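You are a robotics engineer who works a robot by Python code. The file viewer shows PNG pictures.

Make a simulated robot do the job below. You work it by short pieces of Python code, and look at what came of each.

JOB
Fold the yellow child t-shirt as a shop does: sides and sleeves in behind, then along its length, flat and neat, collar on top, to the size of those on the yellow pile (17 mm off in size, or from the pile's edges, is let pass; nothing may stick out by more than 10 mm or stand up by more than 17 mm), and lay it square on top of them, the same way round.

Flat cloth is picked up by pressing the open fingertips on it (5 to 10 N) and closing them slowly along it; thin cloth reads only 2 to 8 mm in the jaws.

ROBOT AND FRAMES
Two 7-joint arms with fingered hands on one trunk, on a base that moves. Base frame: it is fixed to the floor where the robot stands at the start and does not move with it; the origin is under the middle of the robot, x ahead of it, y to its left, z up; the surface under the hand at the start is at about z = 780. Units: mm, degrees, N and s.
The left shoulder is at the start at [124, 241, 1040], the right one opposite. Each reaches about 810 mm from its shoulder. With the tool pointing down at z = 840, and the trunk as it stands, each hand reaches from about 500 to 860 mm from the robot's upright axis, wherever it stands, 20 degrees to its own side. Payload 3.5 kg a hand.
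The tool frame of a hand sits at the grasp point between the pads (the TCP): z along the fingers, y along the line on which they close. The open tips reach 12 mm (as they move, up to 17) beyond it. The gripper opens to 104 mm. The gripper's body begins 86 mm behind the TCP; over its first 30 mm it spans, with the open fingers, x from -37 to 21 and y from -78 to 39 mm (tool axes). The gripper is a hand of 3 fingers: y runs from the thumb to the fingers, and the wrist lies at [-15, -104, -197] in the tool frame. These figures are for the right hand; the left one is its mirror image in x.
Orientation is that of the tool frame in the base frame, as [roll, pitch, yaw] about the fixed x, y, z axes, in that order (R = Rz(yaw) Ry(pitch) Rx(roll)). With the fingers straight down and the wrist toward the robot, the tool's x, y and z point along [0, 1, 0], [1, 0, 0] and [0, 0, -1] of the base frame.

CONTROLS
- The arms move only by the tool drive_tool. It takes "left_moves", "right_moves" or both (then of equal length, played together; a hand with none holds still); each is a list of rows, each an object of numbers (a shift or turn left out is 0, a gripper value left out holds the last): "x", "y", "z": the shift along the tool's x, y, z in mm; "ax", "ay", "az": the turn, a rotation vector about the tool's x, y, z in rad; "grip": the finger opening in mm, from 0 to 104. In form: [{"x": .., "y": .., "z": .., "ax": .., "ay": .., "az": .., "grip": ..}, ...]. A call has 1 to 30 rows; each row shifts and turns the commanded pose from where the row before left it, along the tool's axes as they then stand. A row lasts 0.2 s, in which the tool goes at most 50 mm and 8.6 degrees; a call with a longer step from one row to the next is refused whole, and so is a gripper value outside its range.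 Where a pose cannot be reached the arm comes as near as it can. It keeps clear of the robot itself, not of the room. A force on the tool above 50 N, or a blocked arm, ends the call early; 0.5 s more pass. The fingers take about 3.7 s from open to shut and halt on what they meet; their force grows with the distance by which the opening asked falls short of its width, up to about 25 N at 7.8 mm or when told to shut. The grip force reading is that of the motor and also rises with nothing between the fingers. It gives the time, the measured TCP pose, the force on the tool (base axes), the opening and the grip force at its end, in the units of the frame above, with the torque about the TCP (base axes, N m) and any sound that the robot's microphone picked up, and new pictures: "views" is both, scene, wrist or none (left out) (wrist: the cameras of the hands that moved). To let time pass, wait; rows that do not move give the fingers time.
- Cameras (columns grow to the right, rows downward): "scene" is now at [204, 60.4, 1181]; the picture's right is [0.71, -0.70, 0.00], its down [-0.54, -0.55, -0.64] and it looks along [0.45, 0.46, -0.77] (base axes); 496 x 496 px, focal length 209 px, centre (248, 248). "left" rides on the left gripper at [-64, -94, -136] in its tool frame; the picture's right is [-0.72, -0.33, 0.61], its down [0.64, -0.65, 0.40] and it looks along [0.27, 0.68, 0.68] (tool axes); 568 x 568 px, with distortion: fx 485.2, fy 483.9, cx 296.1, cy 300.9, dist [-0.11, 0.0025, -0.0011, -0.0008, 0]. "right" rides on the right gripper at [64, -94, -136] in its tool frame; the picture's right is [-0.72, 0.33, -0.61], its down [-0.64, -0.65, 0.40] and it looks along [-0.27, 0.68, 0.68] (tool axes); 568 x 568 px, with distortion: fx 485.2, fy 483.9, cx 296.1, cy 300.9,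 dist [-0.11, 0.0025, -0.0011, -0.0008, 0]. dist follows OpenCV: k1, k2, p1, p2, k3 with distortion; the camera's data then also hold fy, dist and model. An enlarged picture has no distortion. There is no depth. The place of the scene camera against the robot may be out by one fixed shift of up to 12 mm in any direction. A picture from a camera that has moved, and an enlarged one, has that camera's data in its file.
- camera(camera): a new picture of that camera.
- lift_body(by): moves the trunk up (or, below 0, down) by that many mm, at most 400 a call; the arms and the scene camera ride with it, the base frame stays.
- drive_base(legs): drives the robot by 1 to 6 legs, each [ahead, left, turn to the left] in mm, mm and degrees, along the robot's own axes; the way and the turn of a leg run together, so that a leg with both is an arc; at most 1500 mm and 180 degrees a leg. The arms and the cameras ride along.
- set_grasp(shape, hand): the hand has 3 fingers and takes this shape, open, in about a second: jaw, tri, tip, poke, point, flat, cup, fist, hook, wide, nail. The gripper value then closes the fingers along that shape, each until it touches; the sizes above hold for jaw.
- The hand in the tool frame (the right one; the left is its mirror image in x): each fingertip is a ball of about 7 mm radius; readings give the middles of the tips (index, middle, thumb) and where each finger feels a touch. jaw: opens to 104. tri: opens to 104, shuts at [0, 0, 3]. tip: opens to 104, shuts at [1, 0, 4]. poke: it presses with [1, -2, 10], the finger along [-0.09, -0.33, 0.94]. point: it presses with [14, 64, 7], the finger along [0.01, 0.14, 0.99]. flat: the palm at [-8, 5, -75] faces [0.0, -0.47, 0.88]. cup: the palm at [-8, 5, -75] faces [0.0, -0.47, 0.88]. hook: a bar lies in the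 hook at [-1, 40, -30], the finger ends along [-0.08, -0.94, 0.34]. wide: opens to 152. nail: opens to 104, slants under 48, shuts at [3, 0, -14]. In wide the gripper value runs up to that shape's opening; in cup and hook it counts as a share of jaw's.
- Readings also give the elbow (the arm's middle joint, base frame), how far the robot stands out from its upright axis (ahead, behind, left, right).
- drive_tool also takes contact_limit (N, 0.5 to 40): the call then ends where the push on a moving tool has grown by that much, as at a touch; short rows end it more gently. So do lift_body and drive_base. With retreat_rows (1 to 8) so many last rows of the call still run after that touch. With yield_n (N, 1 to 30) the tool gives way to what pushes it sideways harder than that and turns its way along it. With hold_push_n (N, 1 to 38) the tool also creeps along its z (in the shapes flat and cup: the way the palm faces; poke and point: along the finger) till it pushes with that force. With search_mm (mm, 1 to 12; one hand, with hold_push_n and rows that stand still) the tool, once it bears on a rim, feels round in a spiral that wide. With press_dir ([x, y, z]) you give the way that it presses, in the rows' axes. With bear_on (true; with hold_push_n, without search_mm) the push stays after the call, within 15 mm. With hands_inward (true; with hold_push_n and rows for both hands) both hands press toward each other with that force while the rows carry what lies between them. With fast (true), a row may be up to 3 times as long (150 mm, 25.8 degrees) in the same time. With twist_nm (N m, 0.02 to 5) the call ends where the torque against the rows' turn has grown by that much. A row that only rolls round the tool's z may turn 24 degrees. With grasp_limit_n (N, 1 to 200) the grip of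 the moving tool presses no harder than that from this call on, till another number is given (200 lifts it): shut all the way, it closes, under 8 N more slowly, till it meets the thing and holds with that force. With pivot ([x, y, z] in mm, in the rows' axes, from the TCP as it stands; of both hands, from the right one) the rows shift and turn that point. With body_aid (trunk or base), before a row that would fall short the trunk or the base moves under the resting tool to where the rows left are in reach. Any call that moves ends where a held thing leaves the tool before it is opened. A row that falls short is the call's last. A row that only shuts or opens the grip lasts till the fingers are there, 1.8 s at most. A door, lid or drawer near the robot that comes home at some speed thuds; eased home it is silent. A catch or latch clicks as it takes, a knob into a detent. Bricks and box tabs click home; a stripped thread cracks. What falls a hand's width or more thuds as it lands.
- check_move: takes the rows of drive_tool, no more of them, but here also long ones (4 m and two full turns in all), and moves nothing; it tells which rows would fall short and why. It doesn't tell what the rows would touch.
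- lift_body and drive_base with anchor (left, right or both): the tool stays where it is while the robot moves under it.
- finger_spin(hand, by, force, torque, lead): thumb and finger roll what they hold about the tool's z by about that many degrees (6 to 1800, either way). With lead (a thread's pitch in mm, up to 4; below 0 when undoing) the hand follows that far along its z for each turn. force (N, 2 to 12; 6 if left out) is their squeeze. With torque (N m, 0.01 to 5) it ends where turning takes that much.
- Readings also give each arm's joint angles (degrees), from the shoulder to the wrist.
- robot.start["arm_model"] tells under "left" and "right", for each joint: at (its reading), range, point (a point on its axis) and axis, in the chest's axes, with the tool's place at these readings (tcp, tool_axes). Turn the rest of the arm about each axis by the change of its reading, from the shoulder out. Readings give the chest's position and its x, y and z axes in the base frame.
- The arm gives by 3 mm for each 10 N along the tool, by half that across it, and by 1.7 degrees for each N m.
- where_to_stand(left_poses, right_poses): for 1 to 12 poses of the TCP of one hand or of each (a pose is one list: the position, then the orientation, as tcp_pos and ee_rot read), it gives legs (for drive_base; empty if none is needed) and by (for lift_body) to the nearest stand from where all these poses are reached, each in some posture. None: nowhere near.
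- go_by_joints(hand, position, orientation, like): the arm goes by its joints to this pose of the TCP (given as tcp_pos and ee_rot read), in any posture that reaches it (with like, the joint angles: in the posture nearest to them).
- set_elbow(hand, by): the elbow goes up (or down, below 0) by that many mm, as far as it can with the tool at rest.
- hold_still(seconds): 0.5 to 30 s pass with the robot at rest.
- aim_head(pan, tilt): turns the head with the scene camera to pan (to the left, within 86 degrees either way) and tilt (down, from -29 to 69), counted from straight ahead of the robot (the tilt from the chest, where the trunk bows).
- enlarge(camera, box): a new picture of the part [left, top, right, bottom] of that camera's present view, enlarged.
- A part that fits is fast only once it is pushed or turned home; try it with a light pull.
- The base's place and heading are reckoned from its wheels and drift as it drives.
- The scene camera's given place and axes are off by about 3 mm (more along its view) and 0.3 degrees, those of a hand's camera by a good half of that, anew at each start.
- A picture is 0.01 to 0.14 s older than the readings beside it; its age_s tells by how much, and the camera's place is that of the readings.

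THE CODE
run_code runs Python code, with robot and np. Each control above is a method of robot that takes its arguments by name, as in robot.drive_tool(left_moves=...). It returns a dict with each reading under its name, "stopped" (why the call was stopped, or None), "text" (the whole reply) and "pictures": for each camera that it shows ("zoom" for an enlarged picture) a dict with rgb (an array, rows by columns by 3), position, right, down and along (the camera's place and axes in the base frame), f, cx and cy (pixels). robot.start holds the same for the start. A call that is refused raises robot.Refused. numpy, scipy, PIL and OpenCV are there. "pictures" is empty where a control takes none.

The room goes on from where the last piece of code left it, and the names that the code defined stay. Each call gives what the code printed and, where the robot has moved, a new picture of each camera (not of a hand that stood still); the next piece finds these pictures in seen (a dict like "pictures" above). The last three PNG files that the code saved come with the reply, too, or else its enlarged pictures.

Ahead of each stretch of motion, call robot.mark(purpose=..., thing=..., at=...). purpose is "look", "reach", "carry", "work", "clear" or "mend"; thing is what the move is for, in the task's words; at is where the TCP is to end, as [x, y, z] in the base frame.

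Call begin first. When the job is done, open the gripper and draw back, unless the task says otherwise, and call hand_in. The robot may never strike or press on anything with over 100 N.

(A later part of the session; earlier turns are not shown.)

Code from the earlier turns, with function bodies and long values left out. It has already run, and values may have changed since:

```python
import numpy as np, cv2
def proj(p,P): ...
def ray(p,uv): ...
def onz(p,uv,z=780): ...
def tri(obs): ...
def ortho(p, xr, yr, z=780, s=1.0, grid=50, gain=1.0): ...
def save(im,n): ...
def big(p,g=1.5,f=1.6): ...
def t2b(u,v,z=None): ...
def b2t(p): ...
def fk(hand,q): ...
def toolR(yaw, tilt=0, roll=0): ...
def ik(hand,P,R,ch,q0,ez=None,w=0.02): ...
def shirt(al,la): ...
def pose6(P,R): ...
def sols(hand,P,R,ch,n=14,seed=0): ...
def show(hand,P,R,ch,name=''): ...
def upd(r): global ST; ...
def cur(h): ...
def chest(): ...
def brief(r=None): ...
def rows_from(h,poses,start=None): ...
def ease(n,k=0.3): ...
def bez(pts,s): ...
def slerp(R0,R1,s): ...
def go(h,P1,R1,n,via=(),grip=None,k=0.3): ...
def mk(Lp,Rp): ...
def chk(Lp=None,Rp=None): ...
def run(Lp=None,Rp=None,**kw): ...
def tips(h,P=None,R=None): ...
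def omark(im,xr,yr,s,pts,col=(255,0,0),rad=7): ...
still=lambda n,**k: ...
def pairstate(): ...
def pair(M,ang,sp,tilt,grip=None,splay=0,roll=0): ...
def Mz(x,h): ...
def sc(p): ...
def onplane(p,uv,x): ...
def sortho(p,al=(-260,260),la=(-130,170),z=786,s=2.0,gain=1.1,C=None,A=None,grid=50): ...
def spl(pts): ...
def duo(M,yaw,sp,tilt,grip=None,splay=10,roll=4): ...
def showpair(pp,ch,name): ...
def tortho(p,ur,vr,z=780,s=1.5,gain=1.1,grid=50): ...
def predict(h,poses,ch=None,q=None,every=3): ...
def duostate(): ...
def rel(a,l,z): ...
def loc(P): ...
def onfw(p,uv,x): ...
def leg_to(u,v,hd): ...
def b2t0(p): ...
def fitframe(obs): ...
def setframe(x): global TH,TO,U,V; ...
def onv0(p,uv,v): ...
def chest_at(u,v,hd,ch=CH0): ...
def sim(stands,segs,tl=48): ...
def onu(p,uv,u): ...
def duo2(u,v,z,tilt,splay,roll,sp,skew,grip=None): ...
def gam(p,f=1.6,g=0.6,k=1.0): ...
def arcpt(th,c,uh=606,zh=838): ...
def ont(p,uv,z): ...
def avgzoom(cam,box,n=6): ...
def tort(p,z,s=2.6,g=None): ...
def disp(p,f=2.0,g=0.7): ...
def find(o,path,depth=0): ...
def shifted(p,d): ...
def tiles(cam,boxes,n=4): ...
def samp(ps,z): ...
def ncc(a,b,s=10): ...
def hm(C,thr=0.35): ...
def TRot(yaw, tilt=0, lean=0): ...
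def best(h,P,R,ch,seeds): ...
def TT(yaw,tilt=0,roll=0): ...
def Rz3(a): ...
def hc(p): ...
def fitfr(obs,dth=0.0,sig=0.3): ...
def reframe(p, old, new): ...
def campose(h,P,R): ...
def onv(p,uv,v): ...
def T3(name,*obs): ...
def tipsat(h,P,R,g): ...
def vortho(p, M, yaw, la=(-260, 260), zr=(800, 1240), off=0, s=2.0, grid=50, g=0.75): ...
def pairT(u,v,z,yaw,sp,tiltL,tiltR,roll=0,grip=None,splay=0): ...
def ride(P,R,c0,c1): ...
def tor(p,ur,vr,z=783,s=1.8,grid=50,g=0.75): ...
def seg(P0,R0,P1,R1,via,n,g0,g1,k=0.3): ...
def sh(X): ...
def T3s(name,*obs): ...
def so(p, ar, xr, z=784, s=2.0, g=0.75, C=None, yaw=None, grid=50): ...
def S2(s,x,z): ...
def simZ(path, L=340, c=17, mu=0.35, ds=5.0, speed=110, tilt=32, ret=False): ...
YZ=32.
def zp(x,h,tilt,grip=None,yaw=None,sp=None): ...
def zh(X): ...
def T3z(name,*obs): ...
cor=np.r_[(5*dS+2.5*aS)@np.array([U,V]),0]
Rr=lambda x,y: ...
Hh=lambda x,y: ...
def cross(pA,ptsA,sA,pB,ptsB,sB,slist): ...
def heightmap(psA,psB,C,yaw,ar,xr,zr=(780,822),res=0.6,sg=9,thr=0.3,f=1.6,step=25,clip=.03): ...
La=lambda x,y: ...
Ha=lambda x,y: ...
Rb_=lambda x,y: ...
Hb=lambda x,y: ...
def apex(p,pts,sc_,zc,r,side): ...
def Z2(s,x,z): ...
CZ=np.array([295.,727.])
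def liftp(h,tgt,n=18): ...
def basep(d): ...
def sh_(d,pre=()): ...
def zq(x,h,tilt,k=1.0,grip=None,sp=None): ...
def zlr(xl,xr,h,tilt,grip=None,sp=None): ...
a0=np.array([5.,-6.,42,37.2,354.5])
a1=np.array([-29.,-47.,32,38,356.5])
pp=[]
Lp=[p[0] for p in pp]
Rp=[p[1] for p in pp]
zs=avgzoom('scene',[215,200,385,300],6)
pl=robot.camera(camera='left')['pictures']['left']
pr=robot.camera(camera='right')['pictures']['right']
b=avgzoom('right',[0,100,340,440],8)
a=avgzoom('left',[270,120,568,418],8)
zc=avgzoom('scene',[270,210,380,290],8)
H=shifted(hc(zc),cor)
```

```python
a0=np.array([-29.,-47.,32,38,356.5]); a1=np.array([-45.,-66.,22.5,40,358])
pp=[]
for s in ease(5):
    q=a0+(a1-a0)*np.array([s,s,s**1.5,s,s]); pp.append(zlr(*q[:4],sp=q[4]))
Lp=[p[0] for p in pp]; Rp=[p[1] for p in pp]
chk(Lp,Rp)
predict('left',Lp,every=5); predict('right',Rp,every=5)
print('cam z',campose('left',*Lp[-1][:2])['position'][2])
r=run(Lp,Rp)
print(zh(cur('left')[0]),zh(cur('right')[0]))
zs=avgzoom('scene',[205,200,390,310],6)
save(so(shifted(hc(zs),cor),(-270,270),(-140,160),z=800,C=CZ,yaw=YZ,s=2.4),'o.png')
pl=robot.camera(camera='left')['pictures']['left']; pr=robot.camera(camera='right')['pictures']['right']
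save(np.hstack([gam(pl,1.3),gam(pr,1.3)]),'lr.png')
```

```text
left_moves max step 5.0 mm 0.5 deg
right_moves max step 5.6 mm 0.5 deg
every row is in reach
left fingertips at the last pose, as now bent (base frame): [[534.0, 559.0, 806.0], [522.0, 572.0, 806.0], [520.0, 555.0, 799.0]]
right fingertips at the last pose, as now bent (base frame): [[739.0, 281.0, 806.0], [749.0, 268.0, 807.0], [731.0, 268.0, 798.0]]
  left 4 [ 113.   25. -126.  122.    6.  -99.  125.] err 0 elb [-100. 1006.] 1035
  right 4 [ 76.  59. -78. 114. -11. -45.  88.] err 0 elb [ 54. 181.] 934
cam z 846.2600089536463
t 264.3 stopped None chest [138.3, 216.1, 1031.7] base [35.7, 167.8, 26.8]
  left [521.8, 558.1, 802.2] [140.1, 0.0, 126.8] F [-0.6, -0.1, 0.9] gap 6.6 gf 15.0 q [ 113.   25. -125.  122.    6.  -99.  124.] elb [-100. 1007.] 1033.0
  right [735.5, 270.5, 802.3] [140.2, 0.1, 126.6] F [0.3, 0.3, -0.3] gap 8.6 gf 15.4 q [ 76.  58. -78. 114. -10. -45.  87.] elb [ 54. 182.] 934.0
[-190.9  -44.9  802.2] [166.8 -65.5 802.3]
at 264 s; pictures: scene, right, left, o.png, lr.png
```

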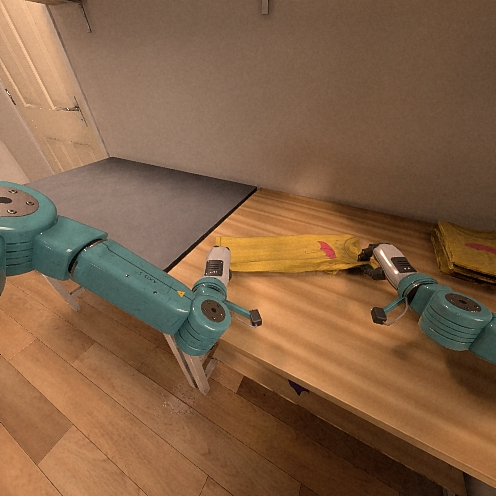

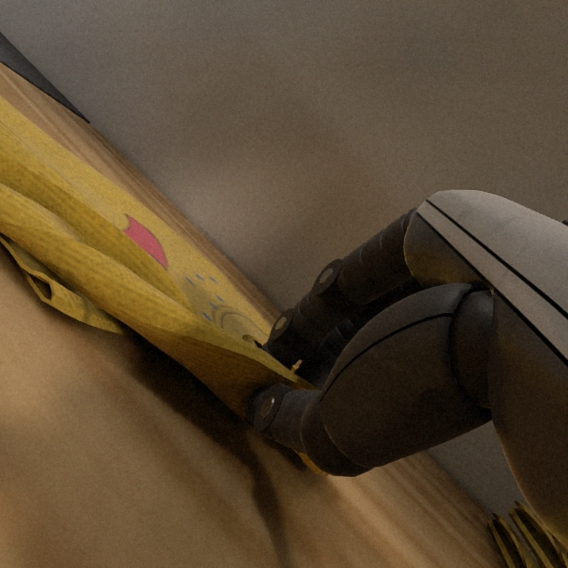

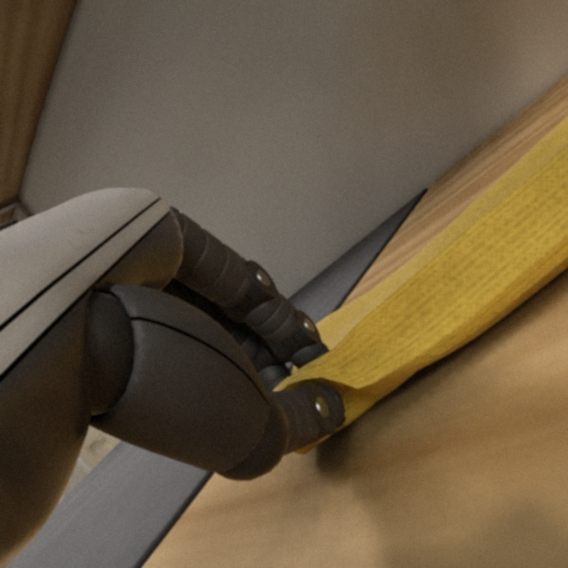

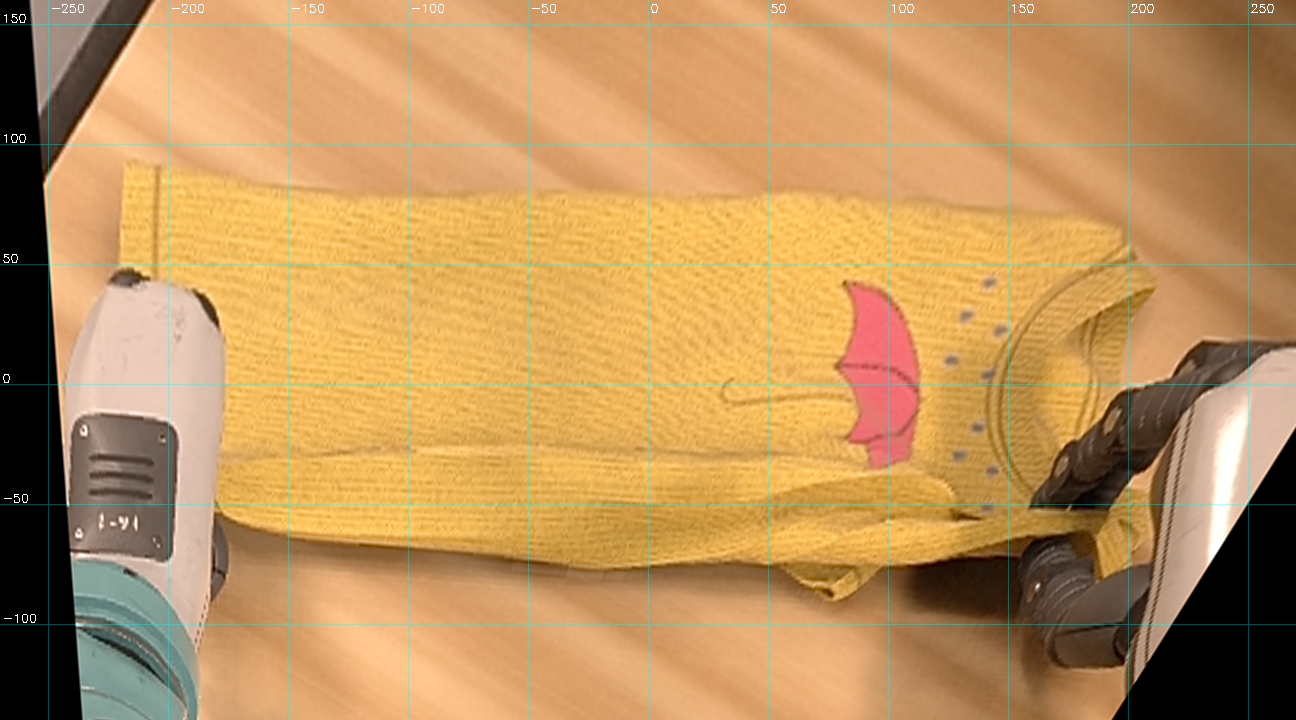

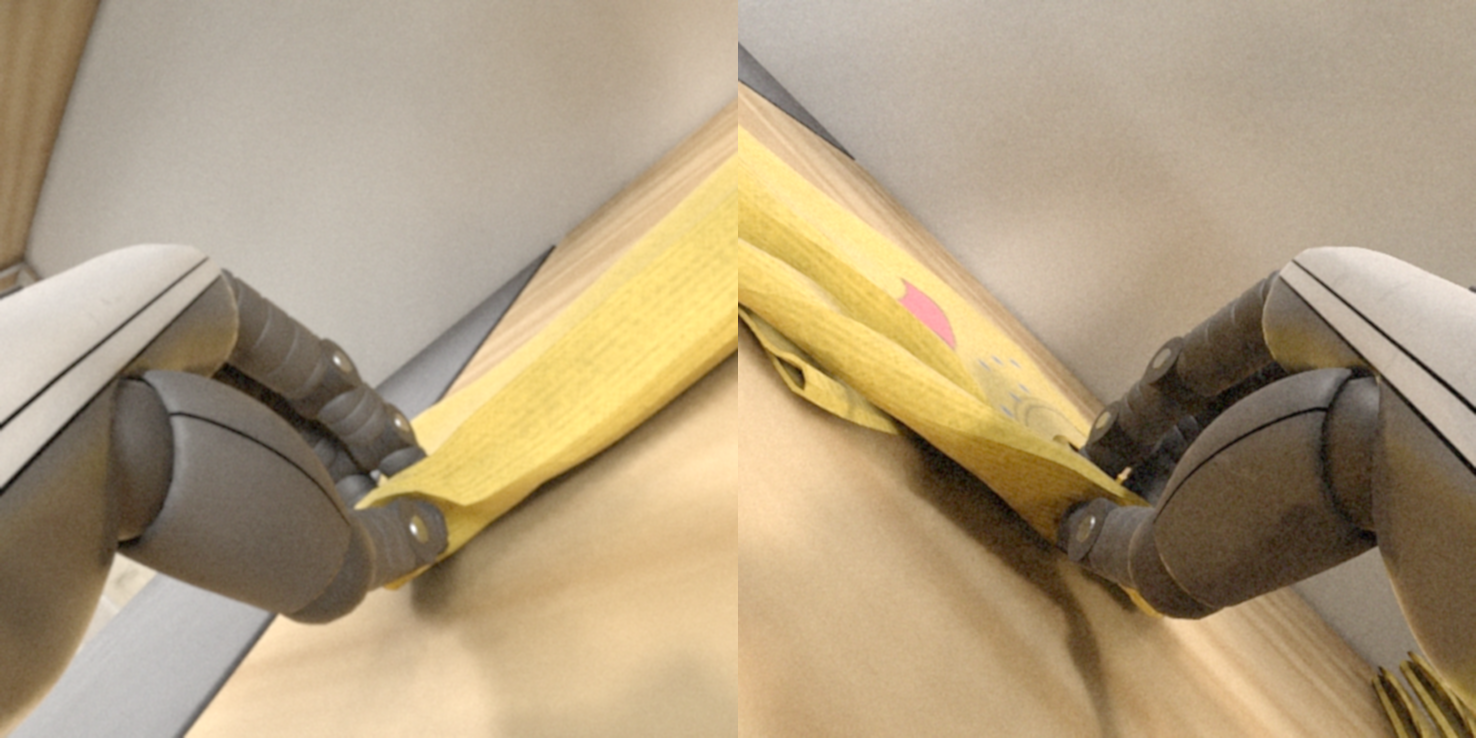

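```python
robot.mark(purpose='clear',thing='yellow child t-shirt, sides folded',at=[float(x) for x in zlr(-95,-115,128,20)[1][0]])
pp=[zlr(-45,-66,23,40,10,358),zlr(-45,-66,23.5,40,14,358),zlr(-45,-66,24,40,18,358),zlr(-45,-66,24.5,40,22,358),zlr(-46,-67,25,40,26,358)]
for d,h in((5,25),(12,25),(21,25.5),(31,27),(40,32)): pp.append(zlr(-45-d,-66-d,h,40,26,358))
for s in ease(7,0.45): pp.append(zlr(-85-8*np.sin(s*np.pi/2),-106-8*np.sin(s*np.pi/2),32+96*s,40-22*s,26+14*s,358))
Lp=[p[0] for p in pp]; Rp=[p[1] for p in pp]
chk(Lp,Rp)
predict('left',Lp,every=5); predict('right',Rp,every=5)
```

```text
left_moves max step 20.3 mm 4.6 deg
right_moves max step 20.3 mm 4.6 deg
every row is in reach
left fingertips at the last pose, as now bent (base frame): [[497.0, 528.0, 907.0], [486.0, 541.0, 908.0], [481.0, 523.0, 905.0]]
right fingertips at the last pose, as now bent (base frame): [[702.0, 250.0, 908.0], [712.0, 237.0, 908.0], [692.0, 236.0, 905.0]]
  left 4 [ 113.   25. -125.  122.    6.  -99.  124.] err 0 elb [-101. 1008.] 1035
  left 9 [ 113.   24. -124.  129.    7. -108.  125.] err 0 elb [ -95. 1001.] 1032
  left 14 [ 125.   32. -106.  131.   40.  -96.  110.] err 0 elb [-132. 1028.] 1096
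  left 16 [ 127.   33. -102.  129.   49.  -93.  105.] err 0 elb [-139. 1031.] 1108
  right 4 [ 76.  59. -78. 115. -10. -46.  87.] err 0 elb [ 53. 180.] 935
  right 9 [ 74.  65. -78. 123. -12. -49.  89.] err 0 elb [ 35. 155.] 944
  right 14 [ 97.  64. -76. 124.  39. -60.  61.] err 0 elb [ 58. 165.] 1003
  right 16 [102.  62. -75. 121.  49. -64.  56.] err 0 elb [ 66. 174.] 1015
at 264 s; pictures: scene
```

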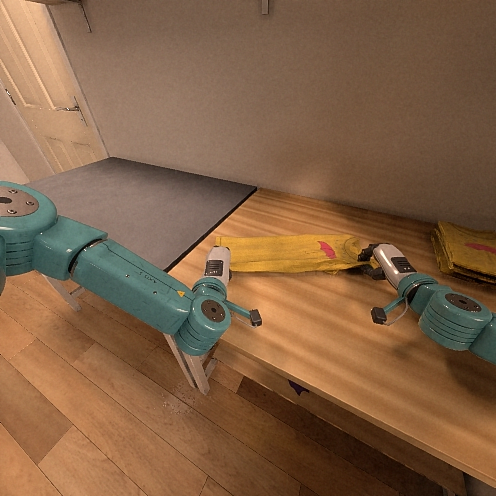

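```python
r=run(Lp,Rp,contact_limit=None) if False else run(Lp,Rp)
print(zh(cur('left')[0]),zh(cur('right')[0]))
zs=avgzoom('scene',[205,195,395,310],6)
save(so(shifted(hc(zs),cor),(-270,270),(-140,160),z=800,C=CZ,yaw=YZ,s=2.4),'o.png')
pl=robot.camera(camera='left')['pictures']['left']; pr=robot.camera(camera='right')['pictures']['right']
save(np.hstack([gam(pl,1.3),gam(pr,1.3)]),'lr.png')
```

```text
t 268.8 stopped None chest [137.9, 215.8, 1032.6] base [35.7, 167.8, 26.8]
  left [484.4, 526.0, 908.2] [161.9, 0.0, 126.2] F [-0.5, 0.0, -0.4] gap 39.2 gf 0.0 q [ 128.   33. -102.  129.   49.  -93.  106.] elb [-140. 1030.] 1111.0
  right [696.9, 238.8, 908.5] [162.0, -0.3, 126.5] F [0.9, -0.3, -0.5] gap 38.2 gf 0.0 q [102.  62. -76. 121.  49. -64.  56.] elb [ 65. 172.] 1018.0
[-190.3  -94.2  908.2] [ 166.3 -115.4  908.5]
at 269 s; pictures: scene, right, left, o.png, lr.png
```

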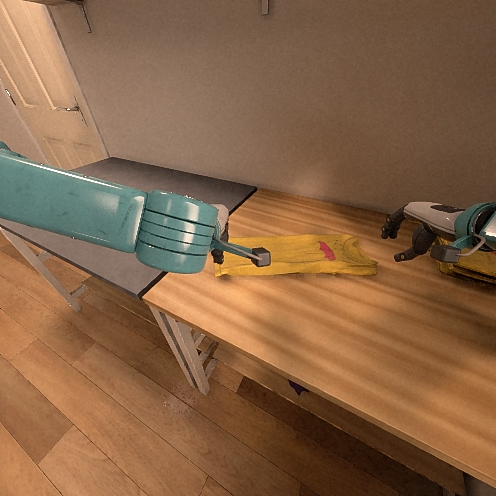

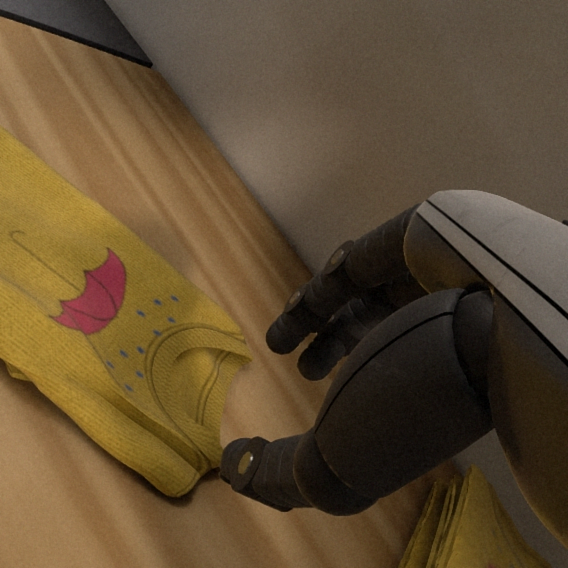

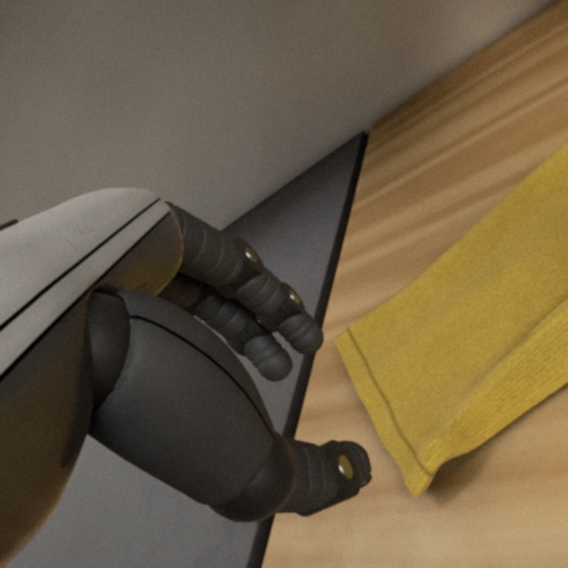

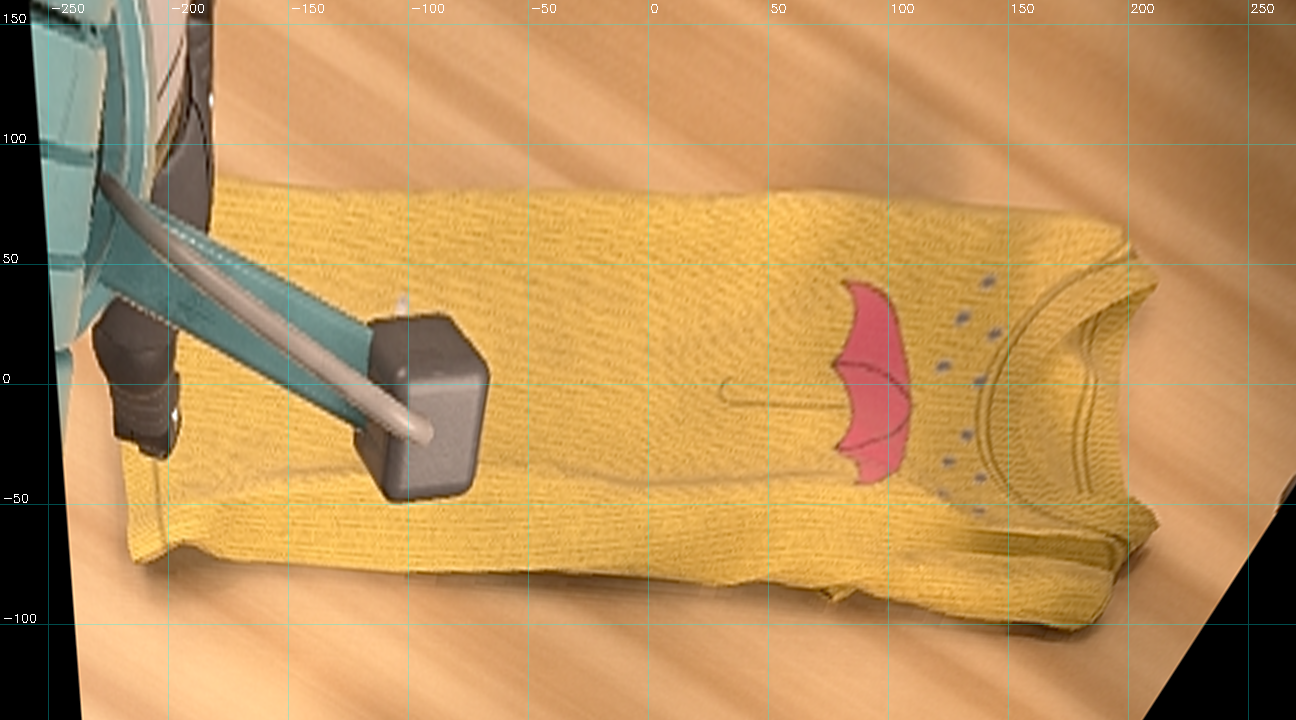

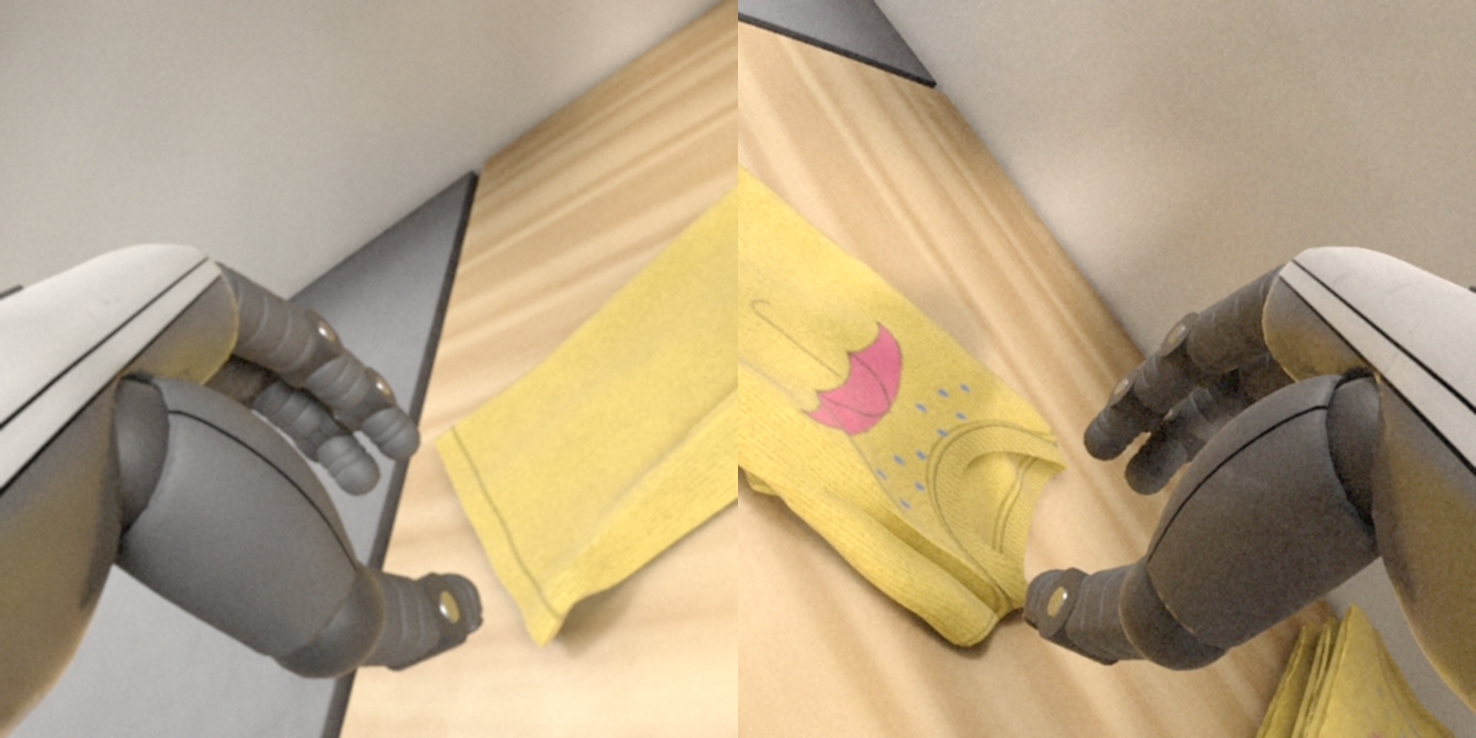

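```python
Hs_=[shifted(hc(avgzoom('scene',bx,8)),cor) for bx in([205,210,295,300],[255,205,345,295],[305,205,395,295])]
RR_=avgzoom('right',[0,120,300,520],8); LL_=avgzoom('left',[300,130,568,520],8)
im1,Z1_,q1_=heightmap(Hs_,[RR_,LL_],CZ,YZ,(-240,230),(-120,110),zr=(780,826),f=1.7,step=22,sg=8)
save(im1,'h.png'); save(disp(RR_,1.7),'b.png'); save(disp(Hs_[2],2.0),'c.png')
```

```text
at 269 s; pictures: h.png, b.png, c.png
```

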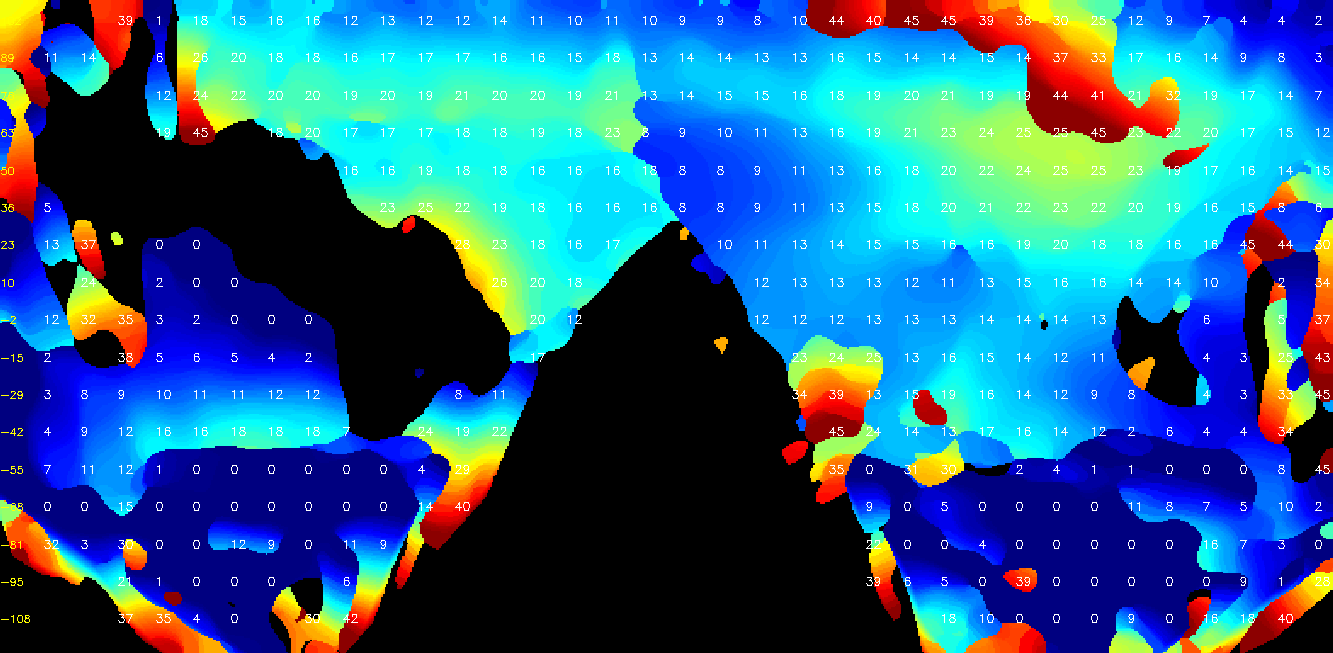

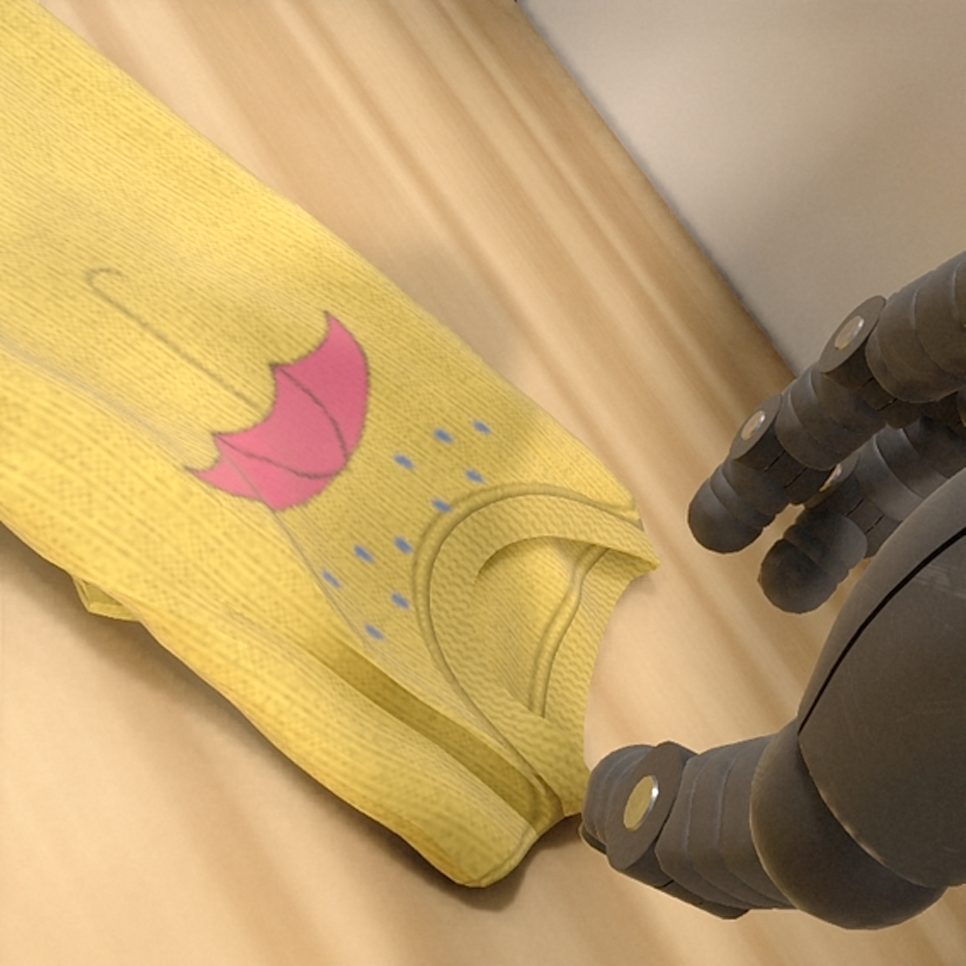

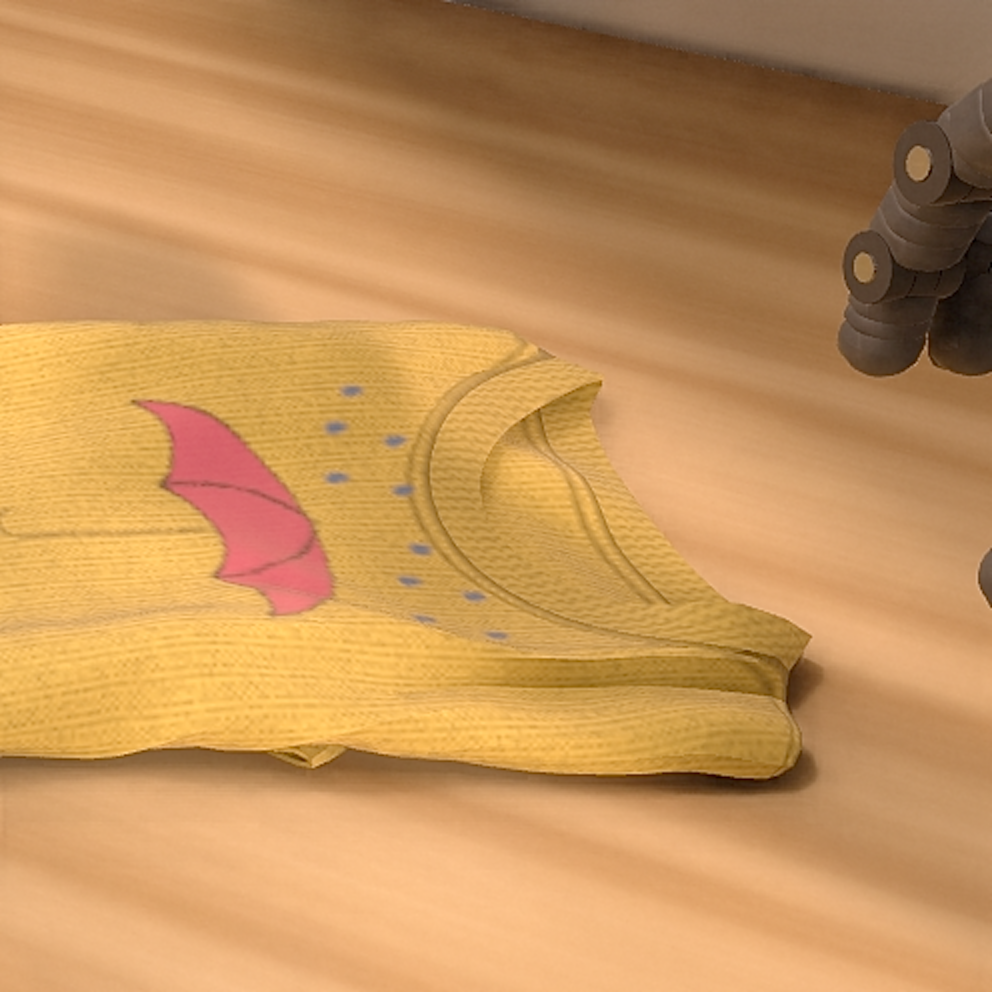

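```python
H=Hs_[2]; b=RR_
for n,u1,u2 in[('umb far',(328,312),(133,402)),('umb rib far',(272,365),(164,483)),('umb rib near',(213,433),(217,577)),('umb near',(184,467),(274,615)),('drop far',(481,427),(352,391)),('drop n1',(331,579),(425,620)),('drop n2',(374,632),(496,636)),('drop n3',(400,601),(475,597)),('collar far',(659,566),(602,381)),('collar near',(586,812),(811,640)),('sleeve tip',(91,612),(313,767)),('sh seam near',(535,835),(783,703))]:
    T3z(n,(b,u1,1.7),(H,u2,2.0))
print('far ridge',cross(b,[(0,350),(100,410),(190,466),(270,520),(330,620),(420,700),(510,770)],1.7,H,[(0,632),(150,613),(300,615),(400,630),(500,656),(650,657),(750,660)],2.0,[40,60,80,100,130,150,170]))
print('near ridge',cross(b,[(290,645),(380,705),(460,770),(520,820)],1.7,H,[(400,700),(550,693),(680,686),(770,697)],2.0,[130,150,170]))
print('near low',cross(b,[(0,525),(75,575),(140,622),(270,740),(390,830),(470,886)],1.7,H,[(0,757),(150,750),(350,750),(500,768),(620,774),(760,778)],2.0,[50,70,100,130,160,175]))
save(disp(LL_,1.7),'a.png'); save(disp(Hs_[0],2.0),'c.png'); save(disp(Hs_[1],2.0),'b.png')
```

```text
umb far s,x,z [ 83.3  46.1 797. ] [0.3 0.3]
umb rib far s,x,z [ 81.8  15.5 793.6] [0. 0.]
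umb rib near s,x,z [ 82.7 -20.4 793.7] [0.5 0.5]
umb near s,x,z [ 83.9 -47.  805.6] [0.5 0.5]
drop far s,x,z [139.7  38.2 803.1] [0.2 0.2]
drop n1 s,x,z [126.8 -41.2 795.4] [0.8 0.8]
drop n2 s,x,z [143.1 -46.2 793.5] [0.8 0.8]
drop n3 s,x,z [145.6 -30.7 791.7] [0.7 0.7]
collar far s,x,z [219.9  50.4 792.2] [0.5 0.5]
collar near s,x,z [211.6 -62.1 800.3] [0.4 0.4]
sleeve tip s,x,z [ 89.  -73.9 781.4] [0.7 0.7]
sh seam near s,x,z [205.5 -68.3 787.9] [1.2 1.2]
far ridge [(40, np.float64(46.4), np.float64(709.2)), (60, np.float64(-60.3), np.float64(820.0)), (80, np.float64(-23.3), np.float64(783.2)), (100, np.float64(-14.4), np.float64(774.2)), (130, np.float64(-48.8), np.float64(794.3)), (150, np.float64(-34.1), np.float64(773.1)), (170, np.float64(-51.5), np.float64(788.2))]
near ridge [(130, np.float64(-22.2), np.float64(745.8)), (150, np.float64(-16.8), np.float64(739.3)), (170, np.float64(-49.9), np.float64(775.6))]
near low [(50, np.float64(-67.3), np.float64(782.6)), (70, np.float64(-61.6), np.float64(774.8)), (100, np.float64(-66.4), np.float64(777.6)), (130, np.float64(-67.7), np.float64(770.4)), (160, np.float64(-71.0), np.float64(768.7)), (175, np.float64(-69.0), np.float64(763.6))]
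at 269 s; pictures: a.png, c.png, b.png
```

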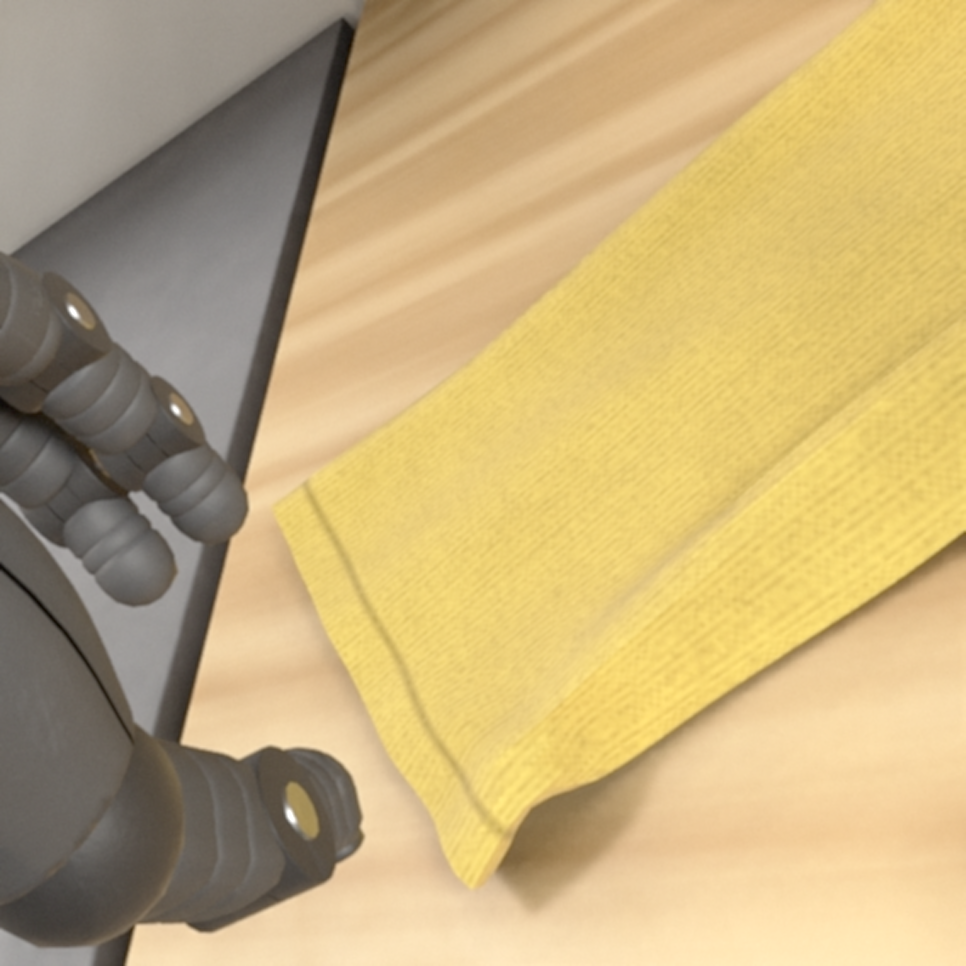

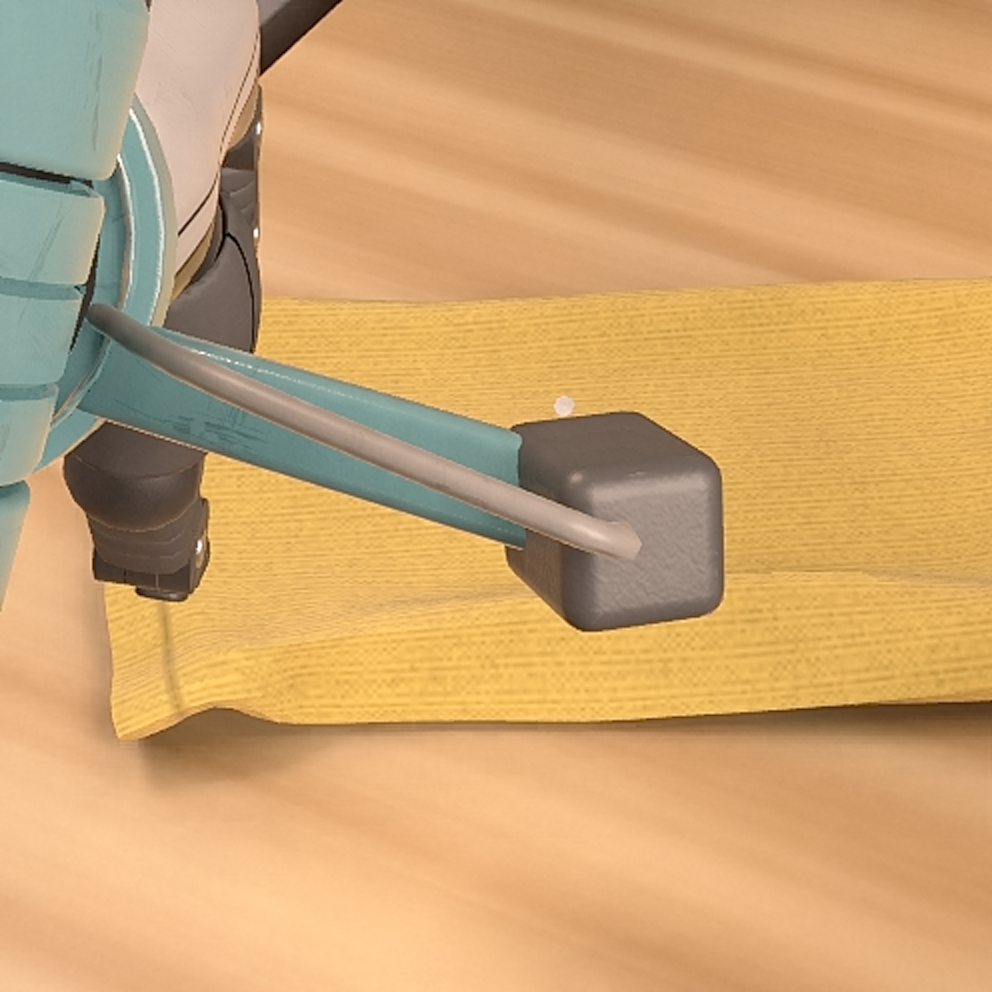

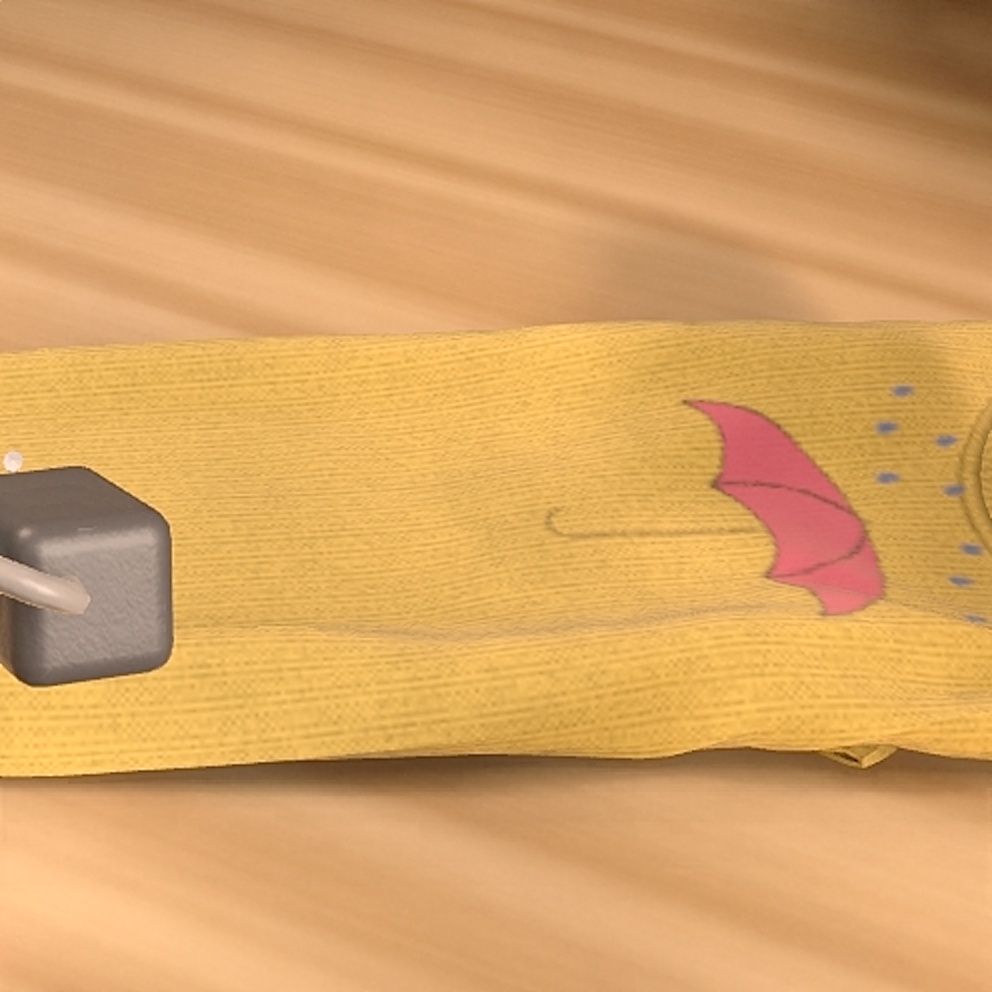

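```python
def sheet(names,w=480):
    ims=[]
    for n in names:
        im=disp(globals()[n],1.0); im=cv2.resize(im,(w,w),interpolation=cv2.INTER_AREA); cv2.putText(im,n,(5,20),0,0.7,(255,255,255),2); ims.append(im)
    while len(ims)%3: ims.append(np.zeros_like(ims[0]))
    return np.vstack([np.hstack(ims[i:i+3]) for i in range(0,len(ims),3)])
save(sheet(['zs2','zz','zp2','zt','Z3','ze']),'a.png'); save(sheet(['AH','AH2','AH3','AH4','AHold','Ao']),'b.png'); save(sheet(['B1','B2','AL','AR','zl','zr']),'c.png')
```

```text
at 269 s; pictures: a.png, b.png, c.png
```

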